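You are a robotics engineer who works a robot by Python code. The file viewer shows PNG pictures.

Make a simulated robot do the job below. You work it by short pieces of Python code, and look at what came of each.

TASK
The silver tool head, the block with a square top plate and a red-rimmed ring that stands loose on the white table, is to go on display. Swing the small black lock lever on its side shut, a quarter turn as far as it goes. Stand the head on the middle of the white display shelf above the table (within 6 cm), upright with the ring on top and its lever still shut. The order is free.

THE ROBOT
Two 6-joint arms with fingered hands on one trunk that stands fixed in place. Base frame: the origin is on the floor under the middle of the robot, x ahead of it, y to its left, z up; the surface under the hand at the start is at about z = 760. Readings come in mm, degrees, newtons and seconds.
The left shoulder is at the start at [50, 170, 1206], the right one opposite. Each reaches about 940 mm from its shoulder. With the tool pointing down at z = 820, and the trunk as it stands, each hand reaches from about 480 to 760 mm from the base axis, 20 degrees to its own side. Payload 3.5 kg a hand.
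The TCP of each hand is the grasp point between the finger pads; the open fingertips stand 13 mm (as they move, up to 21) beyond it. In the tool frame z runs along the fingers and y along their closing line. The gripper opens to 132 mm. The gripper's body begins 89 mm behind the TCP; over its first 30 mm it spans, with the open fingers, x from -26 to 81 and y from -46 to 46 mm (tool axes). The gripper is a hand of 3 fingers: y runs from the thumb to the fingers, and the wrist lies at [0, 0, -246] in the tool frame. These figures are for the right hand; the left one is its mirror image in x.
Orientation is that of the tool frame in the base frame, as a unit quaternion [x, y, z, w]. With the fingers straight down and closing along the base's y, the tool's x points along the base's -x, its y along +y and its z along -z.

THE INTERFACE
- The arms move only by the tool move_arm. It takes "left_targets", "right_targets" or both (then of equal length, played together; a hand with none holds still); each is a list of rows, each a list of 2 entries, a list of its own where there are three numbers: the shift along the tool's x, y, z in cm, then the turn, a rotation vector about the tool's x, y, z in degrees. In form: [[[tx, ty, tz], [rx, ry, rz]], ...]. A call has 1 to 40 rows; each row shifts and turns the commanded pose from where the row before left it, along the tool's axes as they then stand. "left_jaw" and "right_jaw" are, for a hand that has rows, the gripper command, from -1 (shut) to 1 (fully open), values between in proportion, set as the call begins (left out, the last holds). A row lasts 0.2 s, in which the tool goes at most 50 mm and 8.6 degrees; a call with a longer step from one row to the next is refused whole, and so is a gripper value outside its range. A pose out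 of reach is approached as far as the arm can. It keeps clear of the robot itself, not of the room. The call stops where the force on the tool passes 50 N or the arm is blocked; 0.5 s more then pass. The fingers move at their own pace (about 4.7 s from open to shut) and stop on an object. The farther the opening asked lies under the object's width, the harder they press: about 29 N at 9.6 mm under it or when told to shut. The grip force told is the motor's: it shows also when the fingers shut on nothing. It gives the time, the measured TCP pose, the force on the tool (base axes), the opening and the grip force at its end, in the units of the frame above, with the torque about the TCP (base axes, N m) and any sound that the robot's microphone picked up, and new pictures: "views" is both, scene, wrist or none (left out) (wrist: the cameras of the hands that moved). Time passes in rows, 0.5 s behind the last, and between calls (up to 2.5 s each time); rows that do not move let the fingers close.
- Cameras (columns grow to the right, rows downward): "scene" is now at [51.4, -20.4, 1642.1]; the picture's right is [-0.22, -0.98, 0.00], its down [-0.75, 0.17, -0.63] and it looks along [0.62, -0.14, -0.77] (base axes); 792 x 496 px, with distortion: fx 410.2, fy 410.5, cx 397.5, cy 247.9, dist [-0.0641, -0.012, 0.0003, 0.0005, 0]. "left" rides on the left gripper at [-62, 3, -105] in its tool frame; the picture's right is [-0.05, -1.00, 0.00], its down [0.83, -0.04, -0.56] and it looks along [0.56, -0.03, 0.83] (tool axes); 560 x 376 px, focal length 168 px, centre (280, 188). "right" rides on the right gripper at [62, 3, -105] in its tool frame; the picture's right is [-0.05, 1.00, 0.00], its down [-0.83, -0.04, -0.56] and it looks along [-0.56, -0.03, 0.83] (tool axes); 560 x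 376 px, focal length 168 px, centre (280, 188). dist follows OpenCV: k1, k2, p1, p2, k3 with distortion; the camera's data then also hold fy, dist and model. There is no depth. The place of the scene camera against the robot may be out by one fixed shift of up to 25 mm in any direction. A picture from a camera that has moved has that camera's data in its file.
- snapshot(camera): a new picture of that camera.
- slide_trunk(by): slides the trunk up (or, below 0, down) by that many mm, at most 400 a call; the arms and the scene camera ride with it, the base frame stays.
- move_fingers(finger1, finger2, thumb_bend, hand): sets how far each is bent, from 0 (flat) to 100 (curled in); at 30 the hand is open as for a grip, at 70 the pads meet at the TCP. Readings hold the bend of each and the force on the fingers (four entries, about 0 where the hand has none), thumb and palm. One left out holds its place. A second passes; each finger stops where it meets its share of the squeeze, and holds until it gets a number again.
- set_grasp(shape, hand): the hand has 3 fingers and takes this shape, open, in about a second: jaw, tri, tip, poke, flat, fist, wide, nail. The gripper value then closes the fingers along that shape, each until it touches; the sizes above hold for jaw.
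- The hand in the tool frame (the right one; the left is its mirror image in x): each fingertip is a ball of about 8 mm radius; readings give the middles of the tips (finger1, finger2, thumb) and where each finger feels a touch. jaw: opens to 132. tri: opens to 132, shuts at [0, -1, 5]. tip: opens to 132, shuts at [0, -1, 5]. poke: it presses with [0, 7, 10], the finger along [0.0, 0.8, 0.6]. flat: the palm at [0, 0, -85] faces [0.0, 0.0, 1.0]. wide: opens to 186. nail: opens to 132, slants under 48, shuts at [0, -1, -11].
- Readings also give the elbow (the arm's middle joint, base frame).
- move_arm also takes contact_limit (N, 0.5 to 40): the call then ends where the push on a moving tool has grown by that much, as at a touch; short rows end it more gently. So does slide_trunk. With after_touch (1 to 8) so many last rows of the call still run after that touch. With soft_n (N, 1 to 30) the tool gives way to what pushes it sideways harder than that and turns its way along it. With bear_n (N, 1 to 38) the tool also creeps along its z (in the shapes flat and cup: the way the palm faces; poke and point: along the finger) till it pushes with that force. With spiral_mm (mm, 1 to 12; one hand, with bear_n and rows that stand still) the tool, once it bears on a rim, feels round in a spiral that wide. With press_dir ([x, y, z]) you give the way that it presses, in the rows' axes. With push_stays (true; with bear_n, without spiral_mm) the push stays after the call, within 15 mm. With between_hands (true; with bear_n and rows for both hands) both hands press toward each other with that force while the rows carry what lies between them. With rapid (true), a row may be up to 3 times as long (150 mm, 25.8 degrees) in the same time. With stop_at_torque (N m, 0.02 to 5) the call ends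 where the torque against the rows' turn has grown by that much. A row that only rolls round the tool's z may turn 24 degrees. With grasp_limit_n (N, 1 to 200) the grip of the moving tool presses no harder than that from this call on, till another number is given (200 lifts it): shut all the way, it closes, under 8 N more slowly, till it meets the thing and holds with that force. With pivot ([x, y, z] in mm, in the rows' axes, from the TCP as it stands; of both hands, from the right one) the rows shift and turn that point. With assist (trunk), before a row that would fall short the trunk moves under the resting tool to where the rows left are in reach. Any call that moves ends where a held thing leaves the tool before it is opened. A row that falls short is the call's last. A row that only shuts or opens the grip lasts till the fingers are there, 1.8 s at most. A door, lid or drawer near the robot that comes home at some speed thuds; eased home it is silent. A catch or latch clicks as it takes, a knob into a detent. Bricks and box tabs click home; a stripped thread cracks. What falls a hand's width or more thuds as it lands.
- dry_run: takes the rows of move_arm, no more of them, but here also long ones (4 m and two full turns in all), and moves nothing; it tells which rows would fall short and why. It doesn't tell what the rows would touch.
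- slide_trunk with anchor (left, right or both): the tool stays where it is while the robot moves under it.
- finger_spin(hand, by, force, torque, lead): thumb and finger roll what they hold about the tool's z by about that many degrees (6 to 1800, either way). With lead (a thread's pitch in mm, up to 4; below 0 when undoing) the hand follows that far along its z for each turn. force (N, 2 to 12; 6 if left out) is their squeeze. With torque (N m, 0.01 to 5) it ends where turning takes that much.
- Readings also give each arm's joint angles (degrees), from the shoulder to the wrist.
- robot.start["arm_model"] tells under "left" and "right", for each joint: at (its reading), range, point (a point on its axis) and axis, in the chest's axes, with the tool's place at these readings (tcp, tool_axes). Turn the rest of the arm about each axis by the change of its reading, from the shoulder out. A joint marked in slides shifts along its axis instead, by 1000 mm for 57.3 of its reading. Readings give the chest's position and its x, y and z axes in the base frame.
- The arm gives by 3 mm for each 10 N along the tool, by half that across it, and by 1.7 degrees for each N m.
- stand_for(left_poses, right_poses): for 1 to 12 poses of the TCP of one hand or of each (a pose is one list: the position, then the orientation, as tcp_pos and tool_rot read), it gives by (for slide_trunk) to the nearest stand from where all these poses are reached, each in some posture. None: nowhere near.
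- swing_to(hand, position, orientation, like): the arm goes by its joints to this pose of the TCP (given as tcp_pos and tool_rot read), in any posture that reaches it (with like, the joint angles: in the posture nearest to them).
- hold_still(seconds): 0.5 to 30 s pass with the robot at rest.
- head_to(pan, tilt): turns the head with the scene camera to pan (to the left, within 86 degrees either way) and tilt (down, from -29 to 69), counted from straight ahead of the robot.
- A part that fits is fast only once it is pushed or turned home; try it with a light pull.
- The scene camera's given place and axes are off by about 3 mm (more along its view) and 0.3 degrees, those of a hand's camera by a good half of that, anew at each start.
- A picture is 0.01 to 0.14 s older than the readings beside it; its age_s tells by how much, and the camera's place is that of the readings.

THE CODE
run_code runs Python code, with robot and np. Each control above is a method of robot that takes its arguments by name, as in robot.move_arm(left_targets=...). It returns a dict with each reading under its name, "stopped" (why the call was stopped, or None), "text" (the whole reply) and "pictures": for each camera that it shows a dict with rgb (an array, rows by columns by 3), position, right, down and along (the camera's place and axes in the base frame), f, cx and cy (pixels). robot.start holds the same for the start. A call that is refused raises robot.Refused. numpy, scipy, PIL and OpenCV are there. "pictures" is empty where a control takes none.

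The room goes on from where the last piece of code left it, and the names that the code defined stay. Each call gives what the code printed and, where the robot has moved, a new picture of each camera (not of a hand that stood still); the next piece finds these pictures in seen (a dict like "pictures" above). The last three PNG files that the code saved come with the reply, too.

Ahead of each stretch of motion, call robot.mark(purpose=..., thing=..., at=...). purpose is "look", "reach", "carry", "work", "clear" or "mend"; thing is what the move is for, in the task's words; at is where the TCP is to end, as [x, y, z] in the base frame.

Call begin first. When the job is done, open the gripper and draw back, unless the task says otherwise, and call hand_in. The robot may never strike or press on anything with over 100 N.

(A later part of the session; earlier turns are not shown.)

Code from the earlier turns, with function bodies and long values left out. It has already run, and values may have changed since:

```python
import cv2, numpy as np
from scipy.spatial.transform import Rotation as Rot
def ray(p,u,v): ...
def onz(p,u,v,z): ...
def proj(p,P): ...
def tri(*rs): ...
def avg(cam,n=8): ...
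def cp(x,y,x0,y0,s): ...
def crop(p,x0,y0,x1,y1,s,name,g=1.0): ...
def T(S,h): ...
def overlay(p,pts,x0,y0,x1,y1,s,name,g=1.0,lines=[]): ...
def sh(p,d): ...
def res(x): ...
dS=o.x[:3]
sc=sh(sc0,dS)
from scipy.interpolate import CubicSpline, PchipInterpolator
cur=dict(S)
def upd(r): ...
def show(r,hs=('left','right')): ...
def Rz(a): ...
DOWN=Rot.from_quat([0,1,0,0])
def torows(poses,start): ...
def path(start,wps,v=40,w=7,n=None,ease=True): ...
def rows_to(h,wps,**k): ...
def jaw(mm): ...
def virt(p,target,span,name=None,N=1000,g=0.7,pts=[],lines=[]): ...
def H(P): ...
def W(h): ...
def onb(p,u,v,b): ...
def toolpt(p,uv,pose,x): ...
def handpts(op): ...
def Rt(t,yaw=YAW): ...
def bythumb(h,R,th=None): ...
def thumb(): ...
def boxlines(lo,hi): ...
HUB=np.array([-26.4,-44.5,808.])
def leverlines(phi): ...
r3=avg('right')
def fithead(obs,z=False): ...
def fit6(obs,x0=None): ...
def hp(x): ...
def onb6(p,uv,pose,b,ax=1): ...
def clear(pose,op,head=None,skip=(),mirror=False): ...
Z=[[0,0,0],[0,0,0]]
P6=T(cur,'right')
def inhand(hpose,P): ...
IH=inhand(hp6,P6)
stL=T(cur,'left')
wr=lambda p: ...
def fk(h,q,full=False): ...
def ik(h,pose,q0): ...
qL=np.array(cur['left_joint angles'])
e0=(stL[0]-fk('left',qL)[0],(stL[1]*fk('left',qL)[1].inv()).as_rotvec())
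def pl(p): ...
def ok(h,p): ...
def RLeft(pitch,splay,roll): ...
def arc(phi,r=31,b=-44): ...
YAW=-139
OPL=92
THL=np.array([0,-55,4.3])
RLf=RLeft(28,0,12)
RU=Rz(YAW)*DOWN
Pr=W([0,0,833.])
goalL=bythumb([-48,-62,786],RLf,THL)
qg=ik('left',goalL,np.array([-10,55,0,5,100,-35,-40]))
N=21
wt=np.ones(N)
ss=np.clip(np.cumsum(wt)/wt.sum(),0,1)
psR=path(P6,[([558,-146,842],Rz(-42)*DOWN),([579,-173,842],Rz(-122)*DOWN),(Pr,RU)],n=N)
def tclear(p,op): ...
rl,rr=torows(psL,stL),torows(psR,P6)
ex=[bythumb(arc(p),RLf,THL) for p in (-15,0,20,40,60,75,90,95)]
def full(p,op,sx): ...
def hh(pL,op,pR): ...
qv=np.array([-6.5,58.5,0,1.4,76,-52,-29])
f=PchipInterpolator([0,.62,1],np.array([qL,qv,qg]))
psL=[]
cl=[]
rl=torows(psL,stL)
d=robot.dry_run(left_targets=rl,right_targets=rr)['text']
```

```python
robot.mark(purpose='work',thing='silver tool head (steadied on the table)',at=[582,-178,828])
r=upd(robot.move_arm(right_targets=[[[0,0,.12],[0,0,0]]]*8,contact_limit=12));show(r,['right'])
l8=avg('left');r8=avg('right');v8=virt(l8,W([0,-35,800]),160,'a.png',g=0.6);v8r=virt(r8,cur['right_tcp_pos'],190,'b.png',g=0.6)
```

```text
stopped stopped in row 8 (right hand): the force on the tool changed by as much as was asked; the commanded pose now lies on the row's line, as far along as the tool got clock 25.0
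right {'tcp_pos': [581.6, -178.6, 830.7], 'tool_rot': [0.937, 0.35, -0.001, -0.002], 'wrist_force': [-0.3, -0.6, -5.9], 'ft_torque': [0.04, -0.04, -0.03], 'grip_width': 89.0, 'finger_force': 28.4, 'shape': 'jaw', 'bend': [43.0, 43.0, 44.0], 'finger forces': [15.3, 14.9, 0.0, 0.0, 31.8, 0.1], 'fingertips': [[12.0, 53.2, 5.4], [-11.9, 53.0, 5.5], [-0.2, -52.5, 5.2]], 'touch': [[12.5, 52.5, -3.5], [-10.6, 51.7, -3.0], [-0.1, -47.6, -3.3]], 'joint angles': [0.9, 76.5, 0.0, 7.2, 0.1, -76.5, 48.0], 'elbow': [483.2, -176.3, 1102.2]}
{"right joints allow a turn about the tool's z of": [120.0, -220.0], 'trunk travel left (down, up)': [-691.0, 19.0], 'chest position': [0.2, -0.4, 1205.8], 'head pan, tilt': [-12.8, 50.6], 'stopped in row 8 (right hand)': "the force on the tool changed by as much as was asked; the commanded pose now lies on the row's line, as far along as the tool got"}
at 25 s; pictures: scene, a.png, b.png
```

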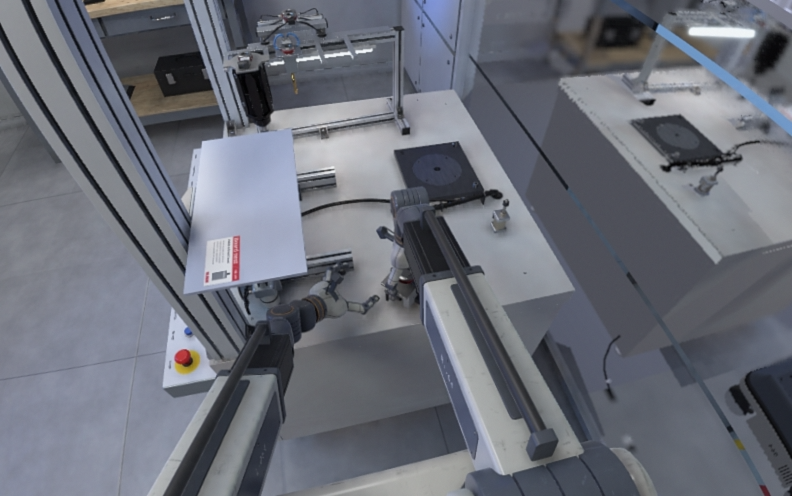

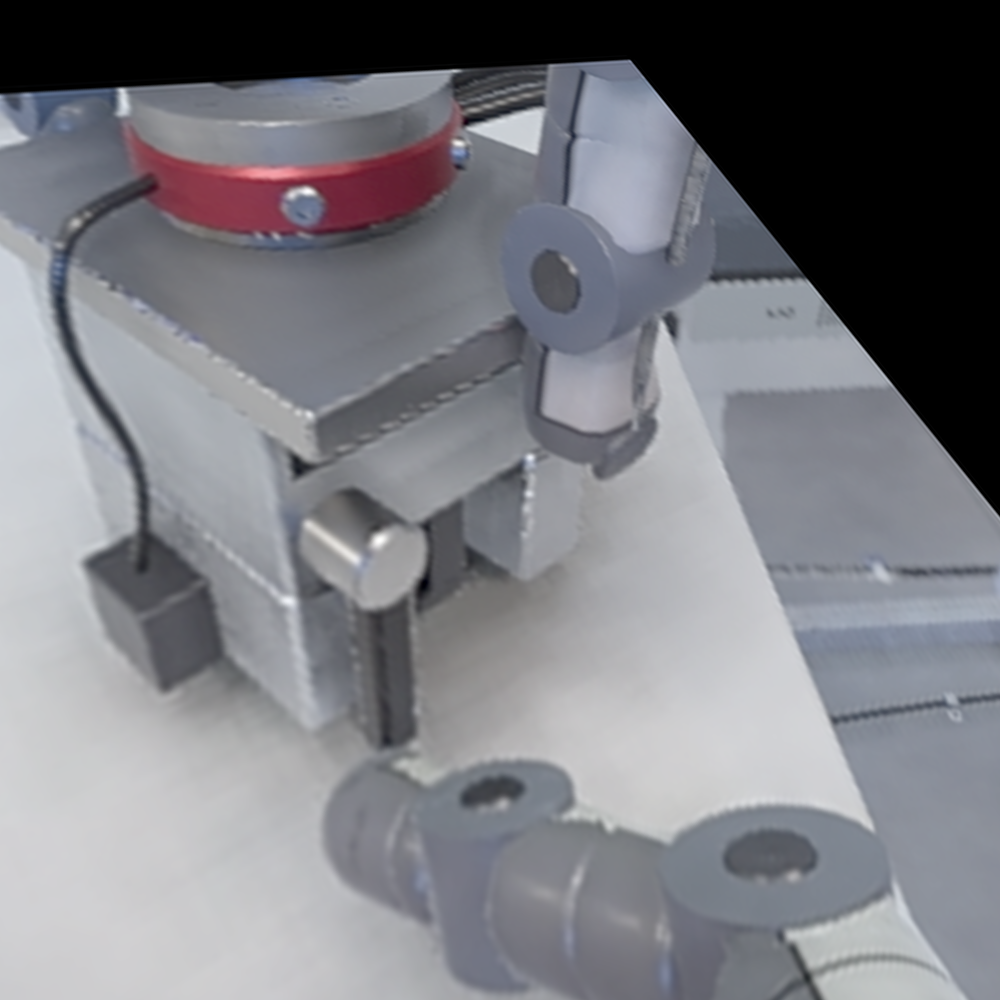

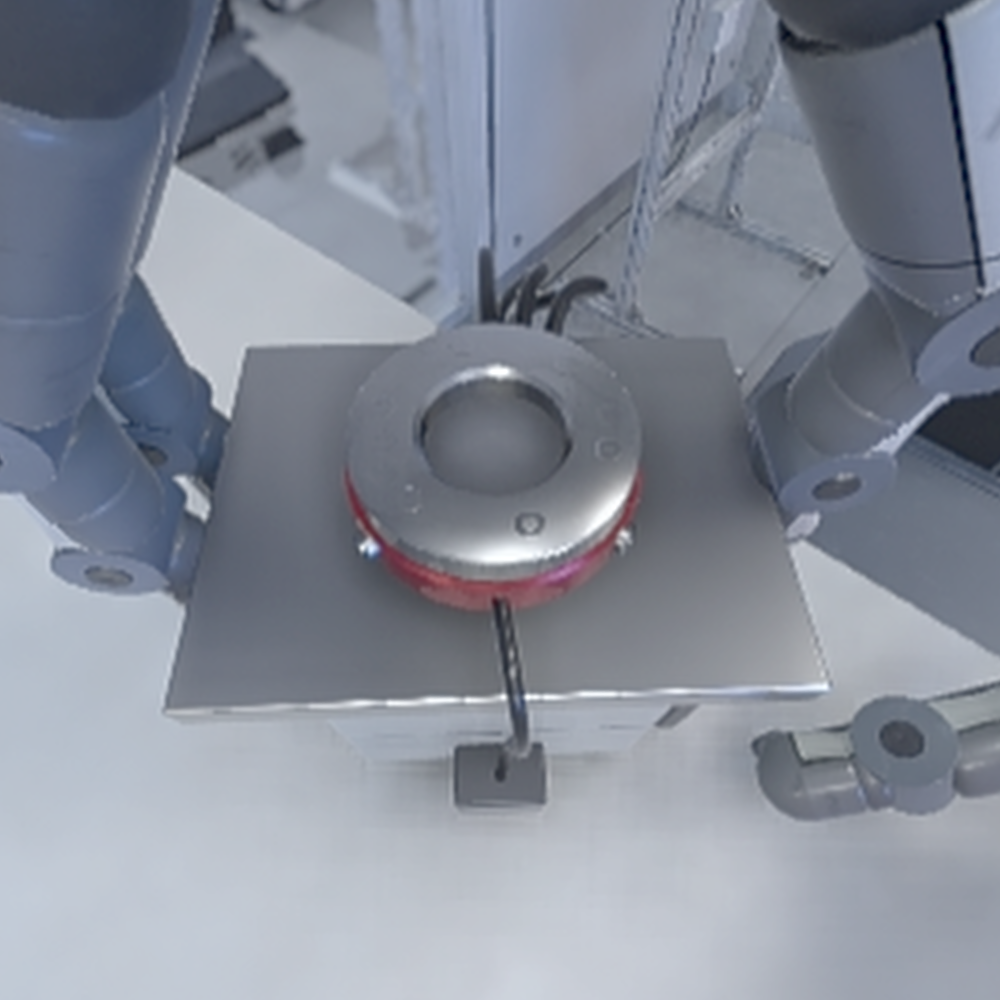

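```python
oR=[(v8r,[-39,-50,840.5],(830,684)),(v8r,[36,-50,840.5],(724,338)),(v8r,[-39,50,840.5],(163,711)),(v8r,[36,50,840.5],(246,348)),(v8r,[-47.8,-11,788.3],(546,800)),(v8r,[-47.9,7.5,788.2],(454,803))]
oL=[(v8,[-39,-50,840.5],(313,418)),(v8,[-39,-50,832.5],(319,465)),(v8,[-47.8,-11,788.3],(142,624)),(v8,[-48,-10.6,769.6],(165,693)),(v8,[-47.9,7.5,788.2],(80,561)),(v8,[-26.4,-46.1,808.3],(393,566))]
x8r=fit6(oR);x8l=fit6(oL);x8=fit6(oR+oL)
P8=T(cur,'right');IH=inhand(hp(x8r),P8);print('plate centre in tool',IH[0]+IH[1].apply([0,0,836.5]),(DOWN*IH[1]).as_euler('ZYX',degrees=True))
C=np.array([x8[0],x8[1],x8[2]-800]);YAW=x8[3]
def thumb(h='left'):
    t,R=T(cur,h);return t+R.apply(cur[h+'_fingertips'][2])
print(H(thumb()),H(tri(ray(v8,375,825),ray(v8r,800,778))[0]))
for nm,uv,b in [('tip near outer',(387,748),-45.5),('tip far outer',(417,735),-45.5),('root near',(377,612),-45.5),('root far',(410,600),-45.5)]:
    print(nm,onb6(v8,uv,hp(x8l),b))
print('right thumb',H(thumb('right')))
```

```text
[ 583.1 -180.5  796.  -138.8    0.6    1.7] [-3.2  3.  -5.2 -0.5 -0.7 -0.7  1.4 -6.3  1.9  1.3  7.3  2.5]
[ 587.  -179.9  801.  -137.7    0.4    0.8] [-0.4 -4.7  0.8  7.9  0.7 -5.8 -1.6  4.4  1.3  1.4 -0.9 -3.4]
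[ 584.5 -179.3  798.3 -140.3    2.4   -0.4] [ -0.2   6.1  -2.1  -4.2 -21.7  -7.6   0.3  -5.6   0.3  12.3   2.6  11.7
   3.1  -6.6   3.    7.2   6.2  -3.7   1.2   9.3  12.    3.    2.    4.5]
plate centre in tool [-0.4  1.3 -1.8] [0.2 0.6 1.9]
[-42.3 -66.9 787. ] [-44.2 -64.5 790.8]
tip near outer [-29.6 -45.5 770.6]
tip far outer [-23.3 -45.5 768.1]
root near [-29.2 -45.5 800.5]
root far [-23.1 -45.5 798.5]
right thumb [  3.1 -54.9 827.5]
at 25 s; pictures: none, as the robot has not moved
```

```python
YAW=-139
THL=np.array([0.3,-55,4.]);Rn=T(cur,'left')[1]
ps=[bythumb(h,Rn,THL) for h in ([-43.5,-61,784],[-45,-53,780.5],[-44.5,-47,778.5],[-43,-44.5,778])]
robot.mark(purpose='reach',thing='lock lever of the tool head',at=ps[-1][0].tolist())
r=upd(robot.move_arm(left_targets=torows(ps,T(cur,'left')),right_targets=[[[0,0,.1],[0,0,0]]]*4))
print(r['stopped'],r['left_wrist_force'],r['left_finger forces'],r['right_wrist_force'],H(thumb()))
if r['stopped'] is None and max(r['left_finger forces'])<1:
    ps=[bythumb(arc(p,30.5),Rn,THL) for p in (-4,1,6,11,16,21)]
    robot.mark(purpose='work',thing='lock lever of the tool head',at=ps[-1][0].tolist())
    r=upd(robot.move_arm(left_targets=torows(ps,T(cur,'left')),contact_limit=10));show(r);print(H(thumb()))
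l9=avg('left');r9=avg('right');v9=virt(l9,W([-10,-35,800]),130,'a.png',g=0.6,pts=[thumb()]);v9r=virt(r9,cur['right_tcp_pos'],190,'b.png',g=0.6)
```

```text
None [0.6, 0.7, 0.3] [0.1, 0.0, 0.0, 0.0, 0.0, 0.1] [-1.3, -0.6, 3.8] [-44.7 -46.3 778.5]
stopped None clock 27.8
left {'tcp_pos': [617.0, -96.1, 783.8], 'tool_rot': [0.438, 0.737, -0.164, 0.489], 'wrist_force': [1.1, 2.1, -0.8], 'ft_torque': [0.03, -0.03, -0.03], 'grip_width': 92.0, 'finger_force': 0.1, 'shape': 'jaw', 'bend': [42.0, 42.0, 42.0], 'finger forces': [0.0, 0.0, 0.0, 0.0, 2.1, 0.1], 'fingertips': [[-12.2, 53.0, 7.2], [12.4, 52.5, 5.2], [-0.2, -57.5, 4.7]], 'touch': [None, None, [-6.0, -64.7, -2.2]], 'joint angles': [-13.4, 55.1, 0.0, 6.4, 92.8, -31.1, -34.1], 'elbow': [395.6, 89.6, 958.7]}
right {'tcp_pos': [582.2, -177.9, 829.0], 'tool_rot': [0.936, 0.351, 0.0, -0.002], 'wrist_force': [-1.0, -1.0, 2.8], 'ft_torque': [0.06, 0.03, 0.07], 'grip_width': 88.7, 'finger_force': 28.8, 'shape': 'jaw', 'bend': [43.0, 43.0, 44.0], 'finger forces': [14.1, 13.6, 0.0, 0.0, 30.8, 0.0], 'fingertips': [[12.0, 53.2, 5.4], [-11.9, 53.0, 5.5], [0.1, -53.0, 4.3]], 'touch': [[11.3, 52.4, -4.4], [-12.1, 52.8, -4.2], [0.7, -47.8, -4.5]], 'joint angles': [0.9, 76.4, 0.0, 7.3, 0.2, -76.5, 47.8], 'elbow': [484.9, -175.5, 1101.8]}
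{"left joints allow a turn about the tool's z of": [140.0, -200.0], 'trunk travel left (down, up)': [-691.0, 19.0], 'chest position': [0.6, -0.1, 1205.8], 'head pan, tilt': [-12.8, 50.6]}
[-22.8 -43.2 772.8]
at 28 s; pictures: scene, left, a.png, b.png
```

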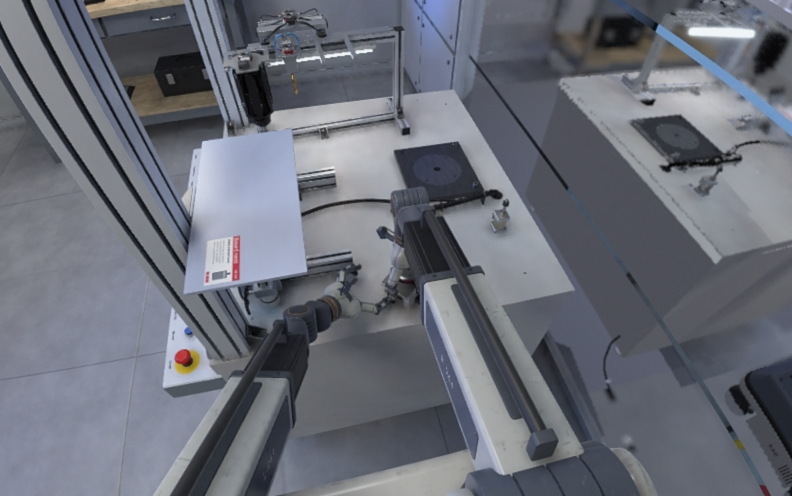

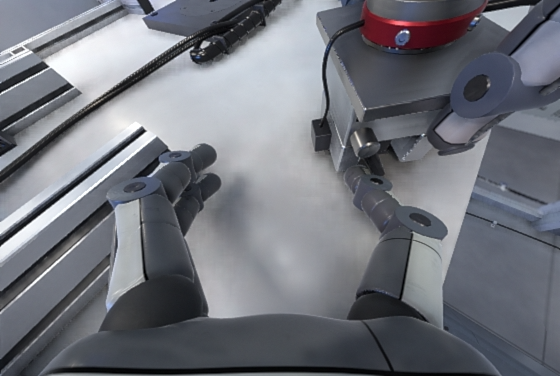

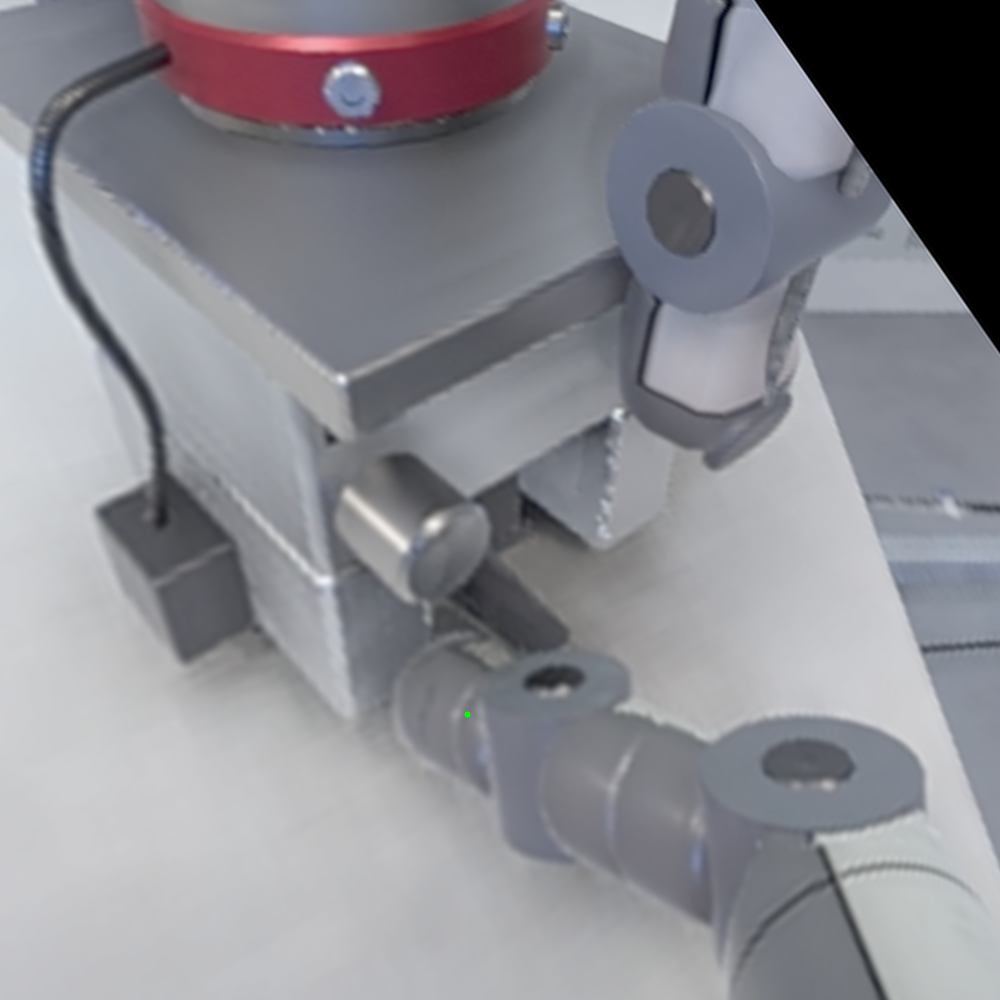

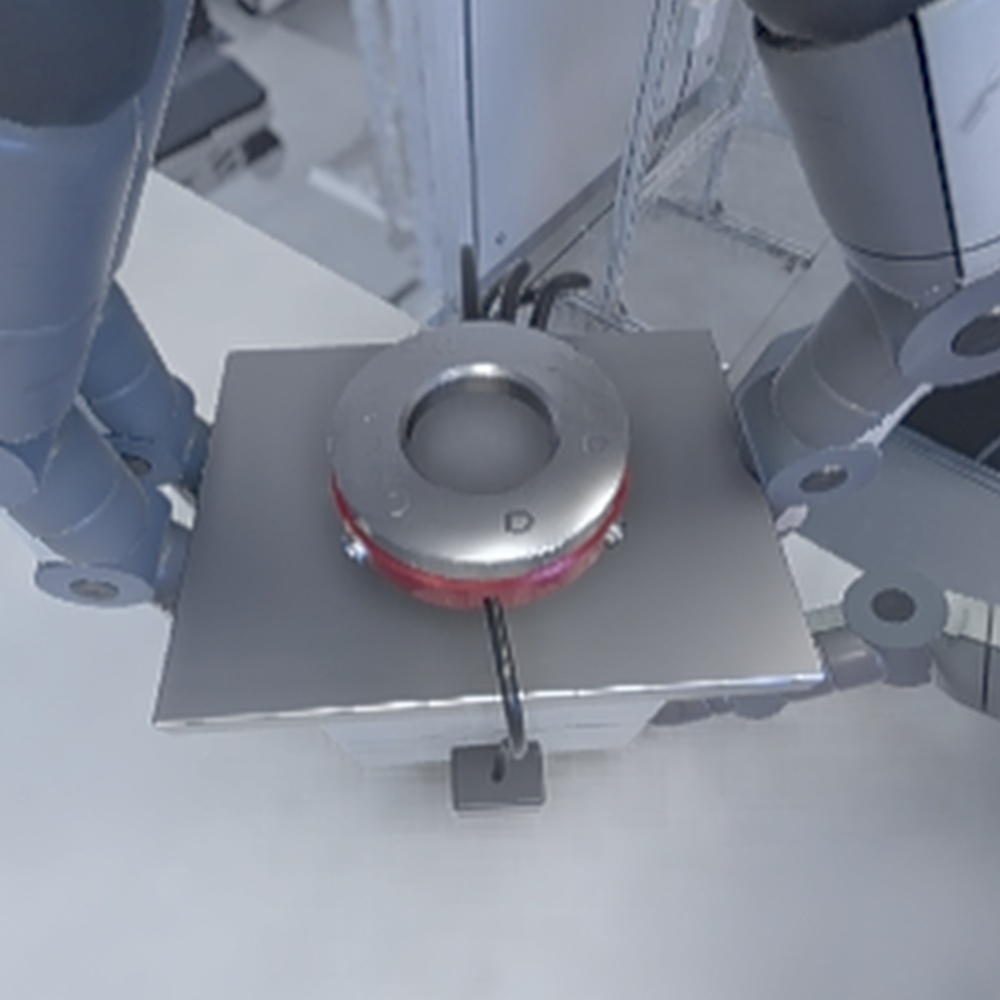

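```python
oL=[(v9,[-39,-50,840.5],(345,380)),(v9,[-39,-50,832.5],(352,440)),(v9,[-47.8,-11,788.3],(158,583)),(v9,[-48,-10.6,769.6],(185,664)),(v9,[-47.9,7.5,788.2],(96,512)),(v9,[-26.4,-46.1,808.3],(450,553))]
x9=fit6(oL)
for nm,uv in [('tip upper',(570,632)),('root upper',(490,550))]:
    h=onb6(v9,uv,hp(x9),-45.5);print(nm,h,np.degrees(np.arctan2(h[0]-HUB[0],HUB[2]-h[2])))
Rn=T(cur,'left')[1];THL=np.array([0,-56.5,4.4])
ps=[bythumb(arc(p,32,-44),Rn,THL) for p in (31,38,45,52,59,66,72,78,83,87,90,93,96,99)]
robot.mark(purpose='work',thing='lock lever of the tool head',at=ps[-4][0].tolist())
r=upd(robot.move_arm(left_targets=torows(ps,T(cur,'left')),contact_limit=7));show(r);print(H(thumb()))
l10=avg('left');r10=avg('right');v10=virt(l10,W([-5,-35,805]),130,'a.png',g=0.6,pts=[thumb()])
```

```text
[ 585.9 -180.6  799.2 -138.3    0.8    0.3] [-0.  -6.5  1.7  9.3  0.9 -0.2 -0.2  3.1  1.2 -2.1 -3.7 -3.6]
tip upper [ -3.9 -45.5 775. ] 34.354136027350606
root upper [-19.4 -45.5 803. ] 54.121587648172216
stopped stopped in row 12 (left hand): the force on the tool changed by as much as was asked; the commanded pose now lies on the row's line, as far along as the tool got clock 31.0
left {'tcp_pos': [597.0, -115.6, 806.0], 'tool_rot': [0.442, 0.735, -0.16, 0.489], 'wrist_force': [-0.7, 1.5, -2.1], 'ft_torque': [0.08, -0.07, -0.08], 'grip_width': 92.6, 'finger_force': 0.0, 'shape': 'jaw', 'bend': [42.0, 42.0, 42.0], 'finger forces': [0.1, 0.0, 0.0, 0.0, 2.8, 0.0], 'fingertips': [[-12.2, 53.0, 7.2], [12.4, 52.5, 5.2], [0.1, -55.6, 4.1]], 'touch': [None, None, [-7.6, -54.6, -3.1]], 'joint angles': [-16.7, 56.1, 0.0, 4.9, 93.1, -28.1, -33.1], 'elbow': [373.0, 74.9, 980.1]}
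right {'tcp_pos': [582.4, -178.5, 829.6], 'tool_rot': [0.936, 0.352, -0.003, -0.006], 'wrist_force': [0.0, -1.0, -5.0], 'ft_torque': [0.07, 0.05, 0.02], 'grip_width': 88.7, 'finger_force': 28.8, 'shape': 'jaw', 'bend': [43.0, 43.0, 44.0], 'finger forces': [16.5, 15.1, 0.0, 0.0, 31.7, 0.0], 'fingertips': [[12.0, 53.2, 5.4], [-11.9, 53.0, 5.5], [0.1, -53.0, 4.3]], 'touch': [[11.6, 51.5, -3.8], [-11.1, 51.4, -3.9], [0.7, -47.8, -3.0]], 'joint angles': [1.1, 76.5, 0.0, 7.4, 0.4, -76.9, 47.5], 'elbow': [487.9, -176.4, 1100.6]}
{"left joints allow a turn about the tool's z of": [140.0, -200.0], 'trunk travel left (down, up)': [-691.0, 19.0], 'chest position': [1.3, -0.2, 1205.1], 'head pan, tilt': [-12.8, 50.6], 'heard': 'click', 'stopped in row 12 (left hand)': "the force on the tool changed by as much as was asked; the commanded pose now lies on the row's line, as far along as the tool got"}
[  3.  -42.3 794.8]
at 31 s; pictures: scene, left, a.png
```

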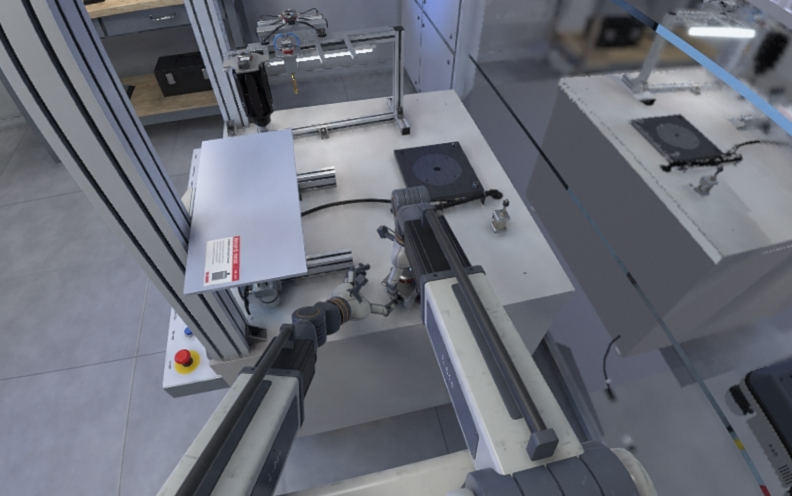

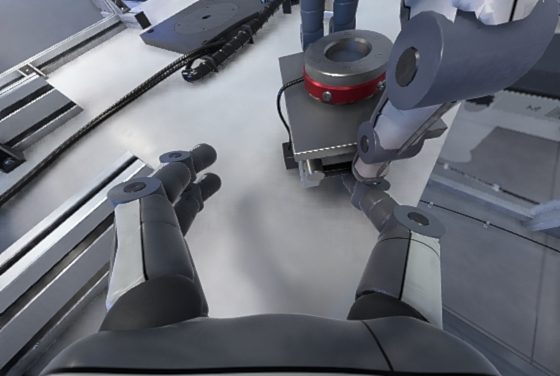

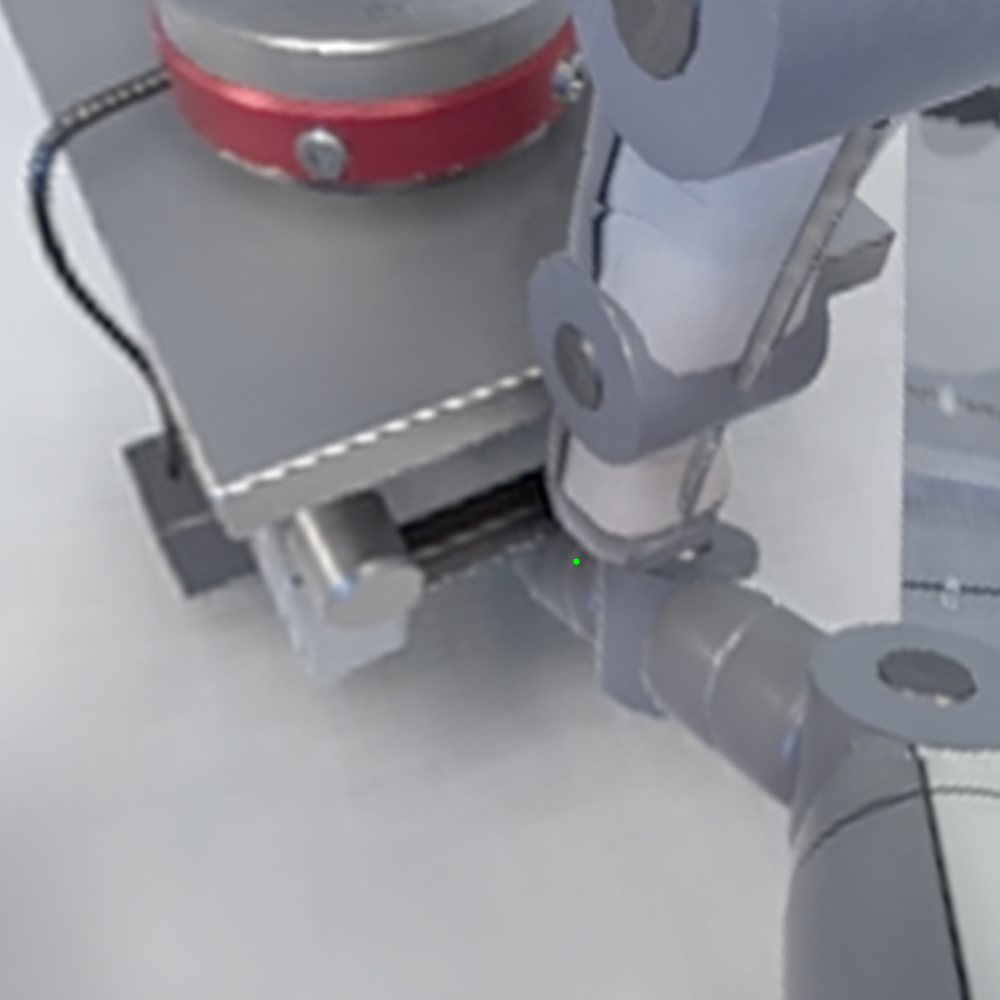

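```python
Rn=T(cur,'left')[1];THL=np.array([0,-55.6,4.1])
wps=[bythumb([2,-56,792],Rn,THL),bythumb([-6,-112,808],Rn,THL)]
rows=rows_to('left',wps,n=6);d=robot.dry_run(left_targets=rows)['text'];print(d)
assert d.startswith('every')
robot.mark(purpose='clear',thing='lock lever of the tool head',at=wps[-1][0].tolist())
r=upd(robot.move_arm(left_targets=rows));show(r)
robot.mark(purpose='look',thing='white display shelf',at=cur['right_tcp_pos'])
r=upd(robot.head_to(pan=6,tilt=30))
l11=avg('left');sc11=sh(avg('scene'),dS);v11=virt(l11,W([0,-35,805]),140,'a.png',g=0.6)
print(tri(ray(r3,*cp(1070,493,150,0,3)),ray(sc,*cp(810,566,0,0,4))),tri(ray(r3,*cp(1137,738,150,0,3)),ray(sc,*cp(1166,516,0,0,4))))
```

```text
every row is in reach
left fingertips at the last pose, as now bent (base frame): [[604.0, -37.0, 837.0], [601.0, -25.0, 816.0], [514.0, -91.0, 807.0]]
stopped None clock 32.6
left {'tcp_pos': [556.8, -58.2, 820.1], 'tool_rot': [0.436, 0.74, -0.161, 0.486], 'wrist_force': [0.5, -0.4, 0.9], 'ft_torque': [0.02, -0.02, 0.0], 'grip_width': 92.7, 'finger_force': 0.0, 'shape': 'jaw', 'bend': [42.0, 42.0, 42.0], 'finger forces': [0.0, 0.0, 0.0, 0.0, 0.1, 0.0], 'fingertips': [[-12.2, 53.0, 7.2], [12.4, 52.5, 5.2], [0.5, -55.2, 3.3]], 'joint angles': [-9.9, 53.9, 0.0, 2.0, 92.3, -33.7, -35.9], 'elbow': [334.4, 121.9, 996.7]}
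right {'tcp_pos': [582.1, -178.4, 829.6], 'tool_rot': [0.936, 0.351, -0.001, -0.003], 'wrist_force': [-1.4, -0.9, -5.5], 'ft_torque': [0.03, 0.02, 0.02], 'grip_width': 88.7, 'finger_force': 28.9, 'shape': 'jaw', 'bend': [43.0, 43.0, 44.0], 'finger forces': [15.8, 14.6, 0.0, 0.1, 32.1, 0.0], 'fingertips': [[12.0, 53.2, 5.4], [-11.9, 53.0, 5.5], [0.1, -53.0, 4.3]], 'touch': [[12.9, 51.6, -3.4], [-10.8, 51.7, -3.9], [0.0, -48.2, -2.8]], 'joint angles': [1.1, 76.5, 0.0, 7.3, 0.3, -76.8, 47.7], 'elbow': [488.3, -178.8, 1102.2]}
{"left joints allow a turn about the tool's z of": [130.0, -210.0], 'trunk travel left (down, up)': [-691.0, 19.0], 'chest position': [1.1, -0.1, 1205.1], 'head pan, tilt': [-12.8, 50.6]}
(array([ 797.4,  200.4, 1131.9]), [2.0, 2.0]) (array([ 791.5,   20. , 1135.7]), [1.3, 1.3])
at 34 s; pictures: scene, left, a.png
```

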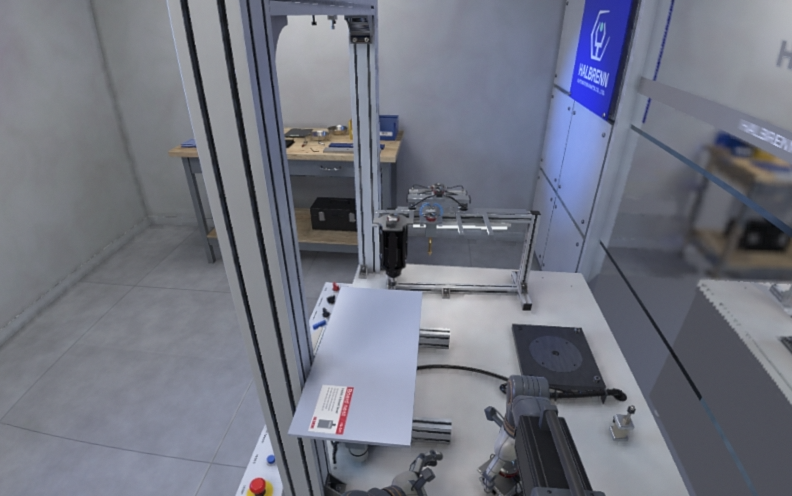

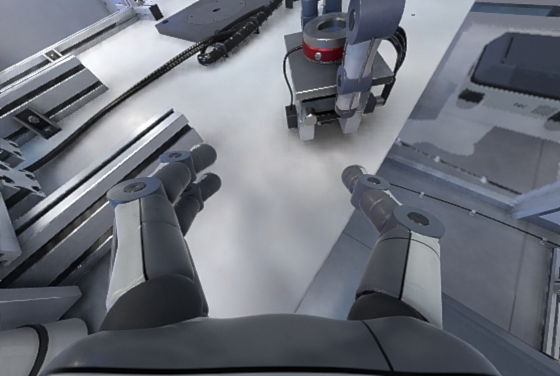

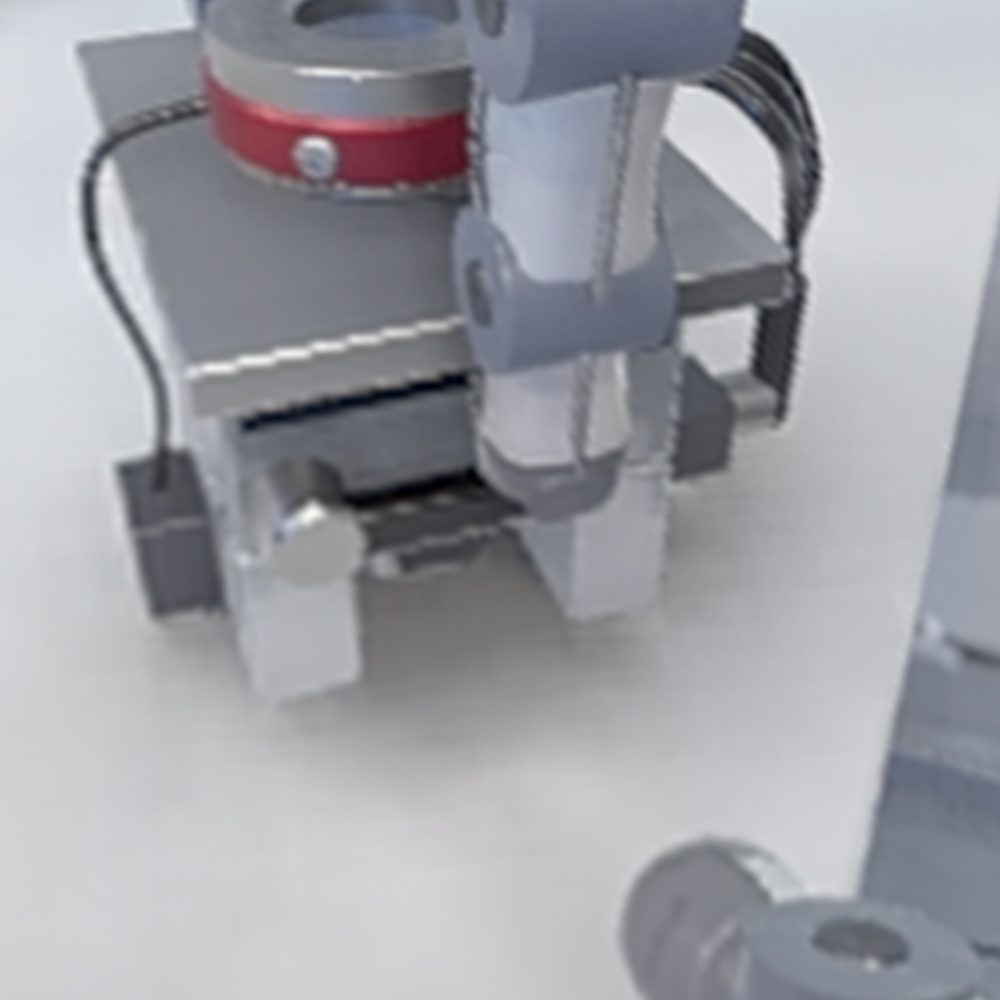

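```python
oL=[(v11,[-39,-50,840.5],(190,373)),(v11,[-39,50,840.5],(77,44)),(v11,[36,-50,840.5],(793,260)),(v11,[-47.8,-11,788.3],(131,528)),(v11,[-48,-10.6,769.6],(155,620)),(v11,[-47.9,7.5,788.2],(114,464)),(v11,[-26.4,-46.1,808.3],(318,548))]
x11=fit6(oL)
print([onb6(v11,uv,hp(x11),-45.5) for uv in [(368,548),(520,514),(360,512),(480,484)]])
print(l11['position'],[(z,proj(l11,[584,-179,z])) for z in (800,820,840,850,860)])
robot.mark(purpose='carry',thing='silver tool head',at=[608,98,1207])
r=upd(robot.move_arm(right_targets=rows_to('right',[([582,-178,905],Rz(-135)*DOWN)],n=4)));show(r,['right'])
l12=avg('left');r12=avg('right');v12=virt(l12,[584,-179,855],120,'a.png',g=0.5)
crop(sc11,230,0,430,120,6,'b.png')
```

```text
[ 588.8 -182.   800.2 -138.6    0.2    0.6] [ 0.3  1.5  0.5  0.6  0.7 -1.2  2.3  4.1 -4.3 -1.8  1.3 -1.7 -1.1 -1.7]
[array([-19.6, -45.5, 805.4]), array([  1.9, -45.5, 805.2]), array([-20.3, -45.5, 811.9]), array([ -3.8, -45.5, 812. ])]
[508.  -14.5 924.2] [(800, array([[328.9,  96.3]])), (820, array([[331.2,  77.7]])), (840, array([[334. ,  54.7]])), (850, array([[335.6,  41.1]])), (860, array([[337.5,  25.8]]))]
stopped None clock 35.2
right {'tcp_pos': [582.4, -179.5, 905.3], 'tool_rot': [0.925, 0.381, -0.002, -0.001], 'wrist_force': [0.0, -0.6, -8.9], 'ft_torque': [-0.01, -0.03, 0.01], 'grip_width': 88.6, 'finger_force': 29.3, 'shape': 'jaw', 'bend': [43.0, 43.0, 44.0], 'finger forces': [16.6, 14.8, 0.0, 0.0, 32.2, 0.1], 'fingertips': [[12.0, 53.2, 5.4], [-11.9, 53.0, 5.5], [0.1, -53.0, 4.3]], 'touch': [[11.0, 51.3, -3.0], [-11.5, 52.7, -4.0], [-0.2, -47.6, -4.0]], 'joint angles': [1.0, 84.2, 0.0, 6.6, 0.1, -84.3, 44.2], 'elbow': [482.1, -177.7, 1162.4]}
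{"right joints allow a turn about the tool's z of": [120.0, -210.0], 'trunk travel left (down, up)': [-691.0, 19.0], 'chest position': [1.4, -0.1, 1205.1], 'head pan, tilt': [6.0, 30.0]}
at 35 s; pictures: scene, right, a.png, b.png
```

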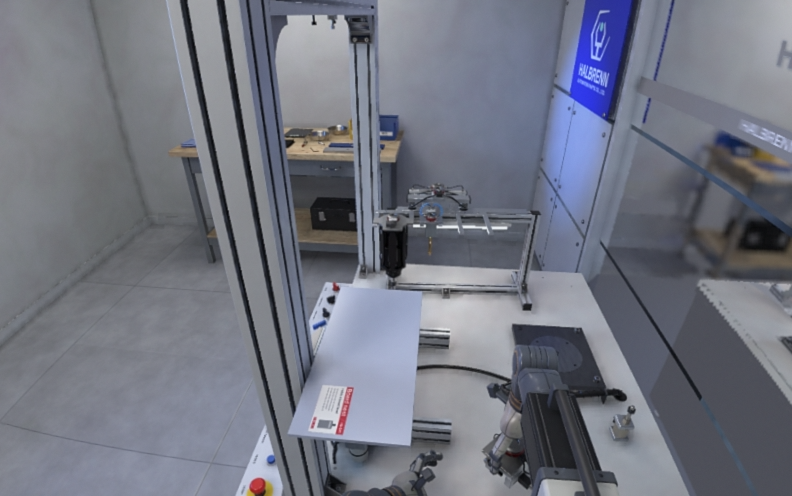

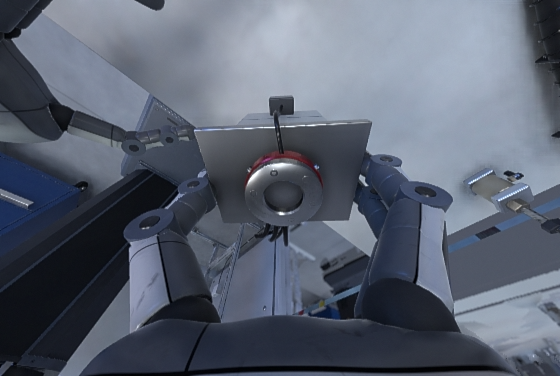

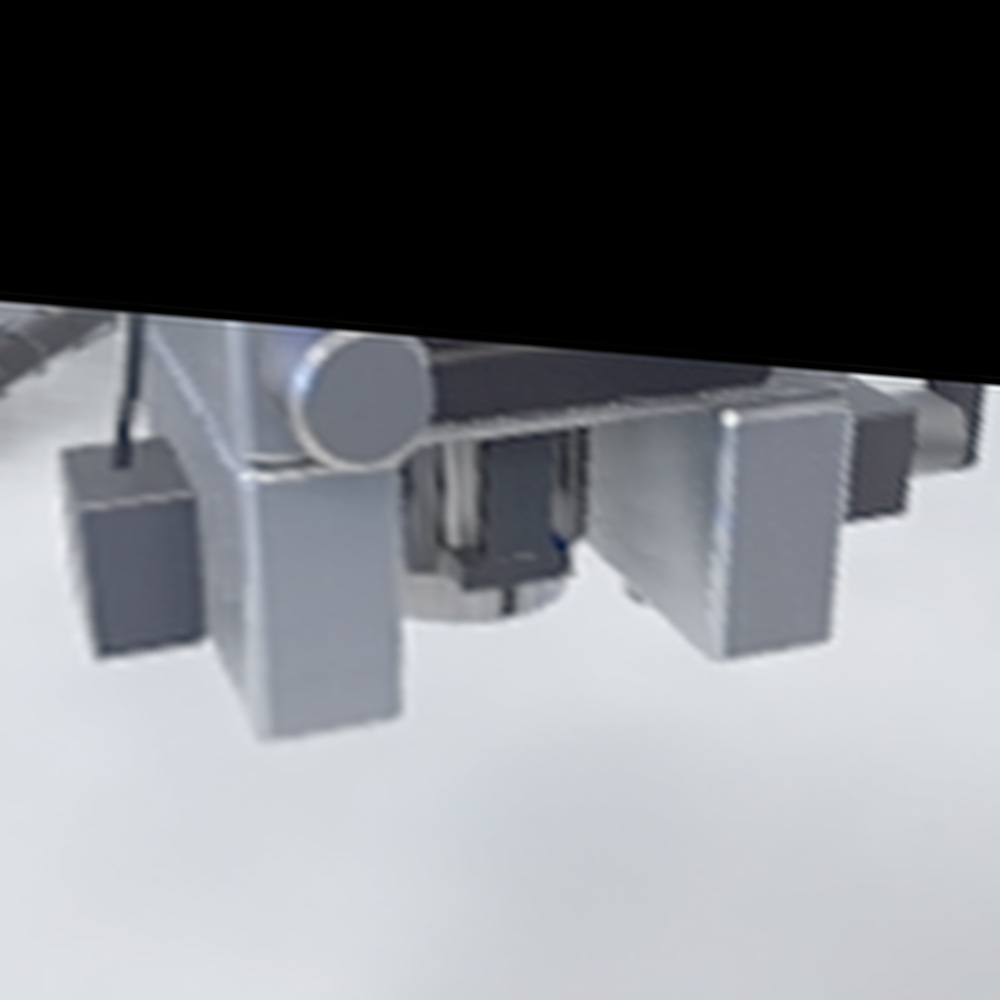

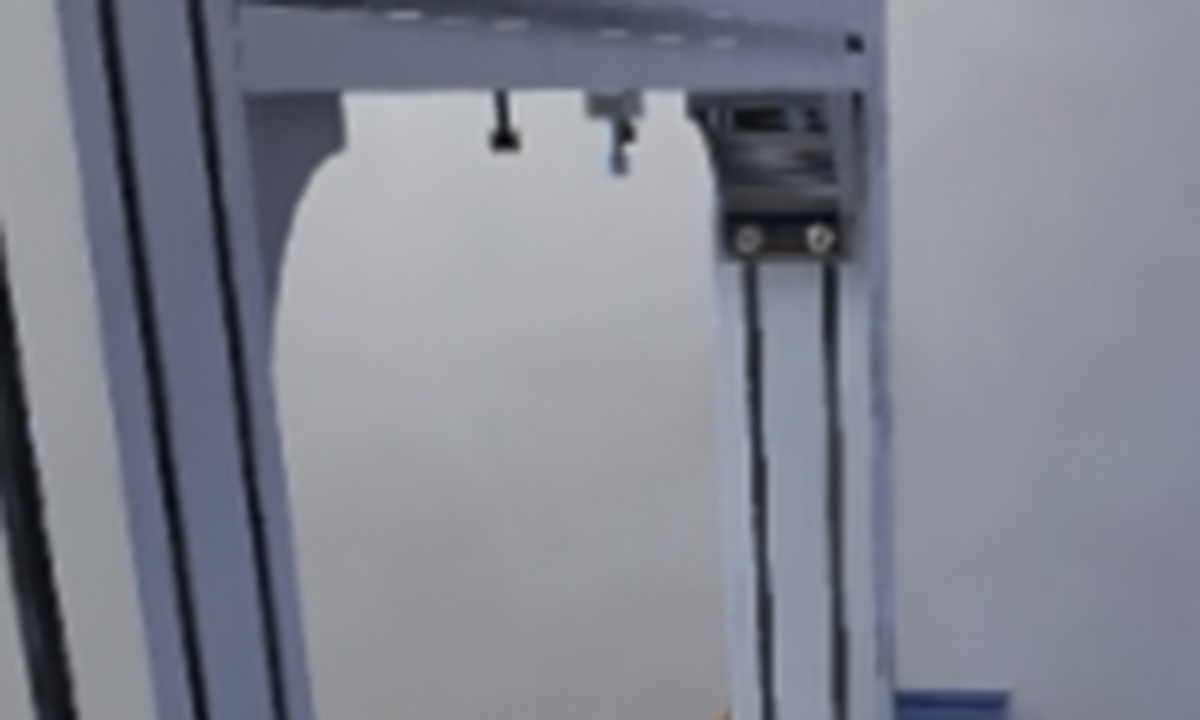

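```python
x12=x11.copy();x12[:3]+=[0.3,-1.1,75.7];x12[3]+=3.7
h12=hp(x12)
print(proj(v12,h12[0]+h12[1].apply([[-47.8,-11,788.3],[-48,-10.6,769.6],[-26.4,-46.1,808.3]])))
for nm,uv,bs in [('leg',(262,742),[-33]),('leg',(402,720),[-33]),('far leg',(722,662),[-33]),('far leg',(832,642),[-33]),('disc',(490,622),[-10,-14,-18]),('nub',(640,604),[0,-3,-6,-10]),('dark',(465,590),[-15,-20])]:
    print(nm,[onb6(v12,uv,h12,b) for b in bs])
virt(l12,h12[0]+h12[1].apply([10,0,765]),60,'a.png',g=0.8)
# plate edges, sub-pixel, in the right wrist picture
from scipy.ndimage import map_coordinates
P12=T(cur,'right');v12r=virt(r12,cur['right_tcp_pos'],150,'b.png',g=0.6)
wps=[([585,-165,1130],Rz(-112)*DOWN),([596,-85,1226],Rz(-98)*DOWN),([610,96,1224],Rz(-90)*DOWN)]
ps=path(P12,wps)
for p in ps: print(p[0],ik('right',p,np.array(cur['right_joint angles'])))
print(robot.dry_run(right_targets=torows(ps,P12))['text'])
```

```text
[[ 84.7 489. ]
 [ 97.2 646.4]
 [367.  381. ]]
leg [array([-34.7, -33. , 767.1])]
leg [array([-19.9, -33. , 766.9])]
far leg [array([ 17.5, -33. , 767.2])]
far leg [array([ 31.7, -33. , 767.3])]
disc [array([ -1.7, -10. , 764.8]), array([ -3.2, -14. , 766.9]), array([ -4.6, -18. , 768.9])]
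nub [array([ 23.2,   0. , 758.9]), array([ 21.7,  -3. , 760.4]), array([ 20.3,  -6. , 762. ]), array([ 18.3, -10. , 764.1])]
dark [array([ -6.6, -15. , 772. ]), array([ -8.4, -20. , 774.4])]
[ 582.4 -179.4  920.2] [  1.   85.7   0.    6.6   0.  -86.   42.8]
[ 582.5 -179.   951.4] [  1.   89.1   0.    6.5   0.  -89.3  40. ]
[ 582.7 -177.7  991.4] [  0.8  93.4  -0.    6.5   0.  -93.6  36.3]
[ 583.1 -175.6 1029.4] [  0.6  97.4  -0.    6.8  -0.  -97.6  32.6]
[ 583.6 -172.7 1065.7] [   0.3  101.2   -0.     7.1   -0.  -101.3   29.1]
[ 584.3 -169.  1100.2] [  -0.1  104.7   -0.     7.6    0.  -104.8   25.6]
[ 585.1 -164.5 1133. ] [  -0.6  107.9    0.     8.2    0.  -108.    22.2]
[ 587.4 -149.6 1169.9] [  -2.2  111.3   -0.     9.     0.  -111.4   19.6]
[ 591.2 -123.  1205. ] [  -5.   114.3    0.    10.1    0.  -114.3   18.2]
[ 595.2  -92.5 1225. ] [  -8.1  115.7   -0.    10.9    0.  -115.7   17.2]
[ 598.3  -62.5 1226. ] [ -11.1  115.5   -0.    11.4    0.  -115.5   17.9]
[ 601.3  -29.2 1225.9] [ -14.3  115.     0.    11.9    0.  -115.1   19.5]
[ 604.2    7.7 1225.6] [ -17.8  114.5   -0.    12.6    0.  -114.6   21.3]
[ 607.    48.  1225.1] [ -21.4  113.9   -0.    13.4    0.  -113.9   23.2]
[ 609.1   80.3 1224.4] [ -24.1  113.3   -0.    14.2    0.  -113.4   24.7]
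[ 610.   96. 1224.] [ -25.4  113.1    0.    14.5    0.  -113.1   25.4]
every row is in reach
right fingertips at the last pose, as now bent (base frame): [[660.0, 110.0, 1219.0], [660.0, 86.0, 1219.0], [554.0, 97.0, 1219.0]]
at 35 s; pictures: scene, a.png, b.png
```

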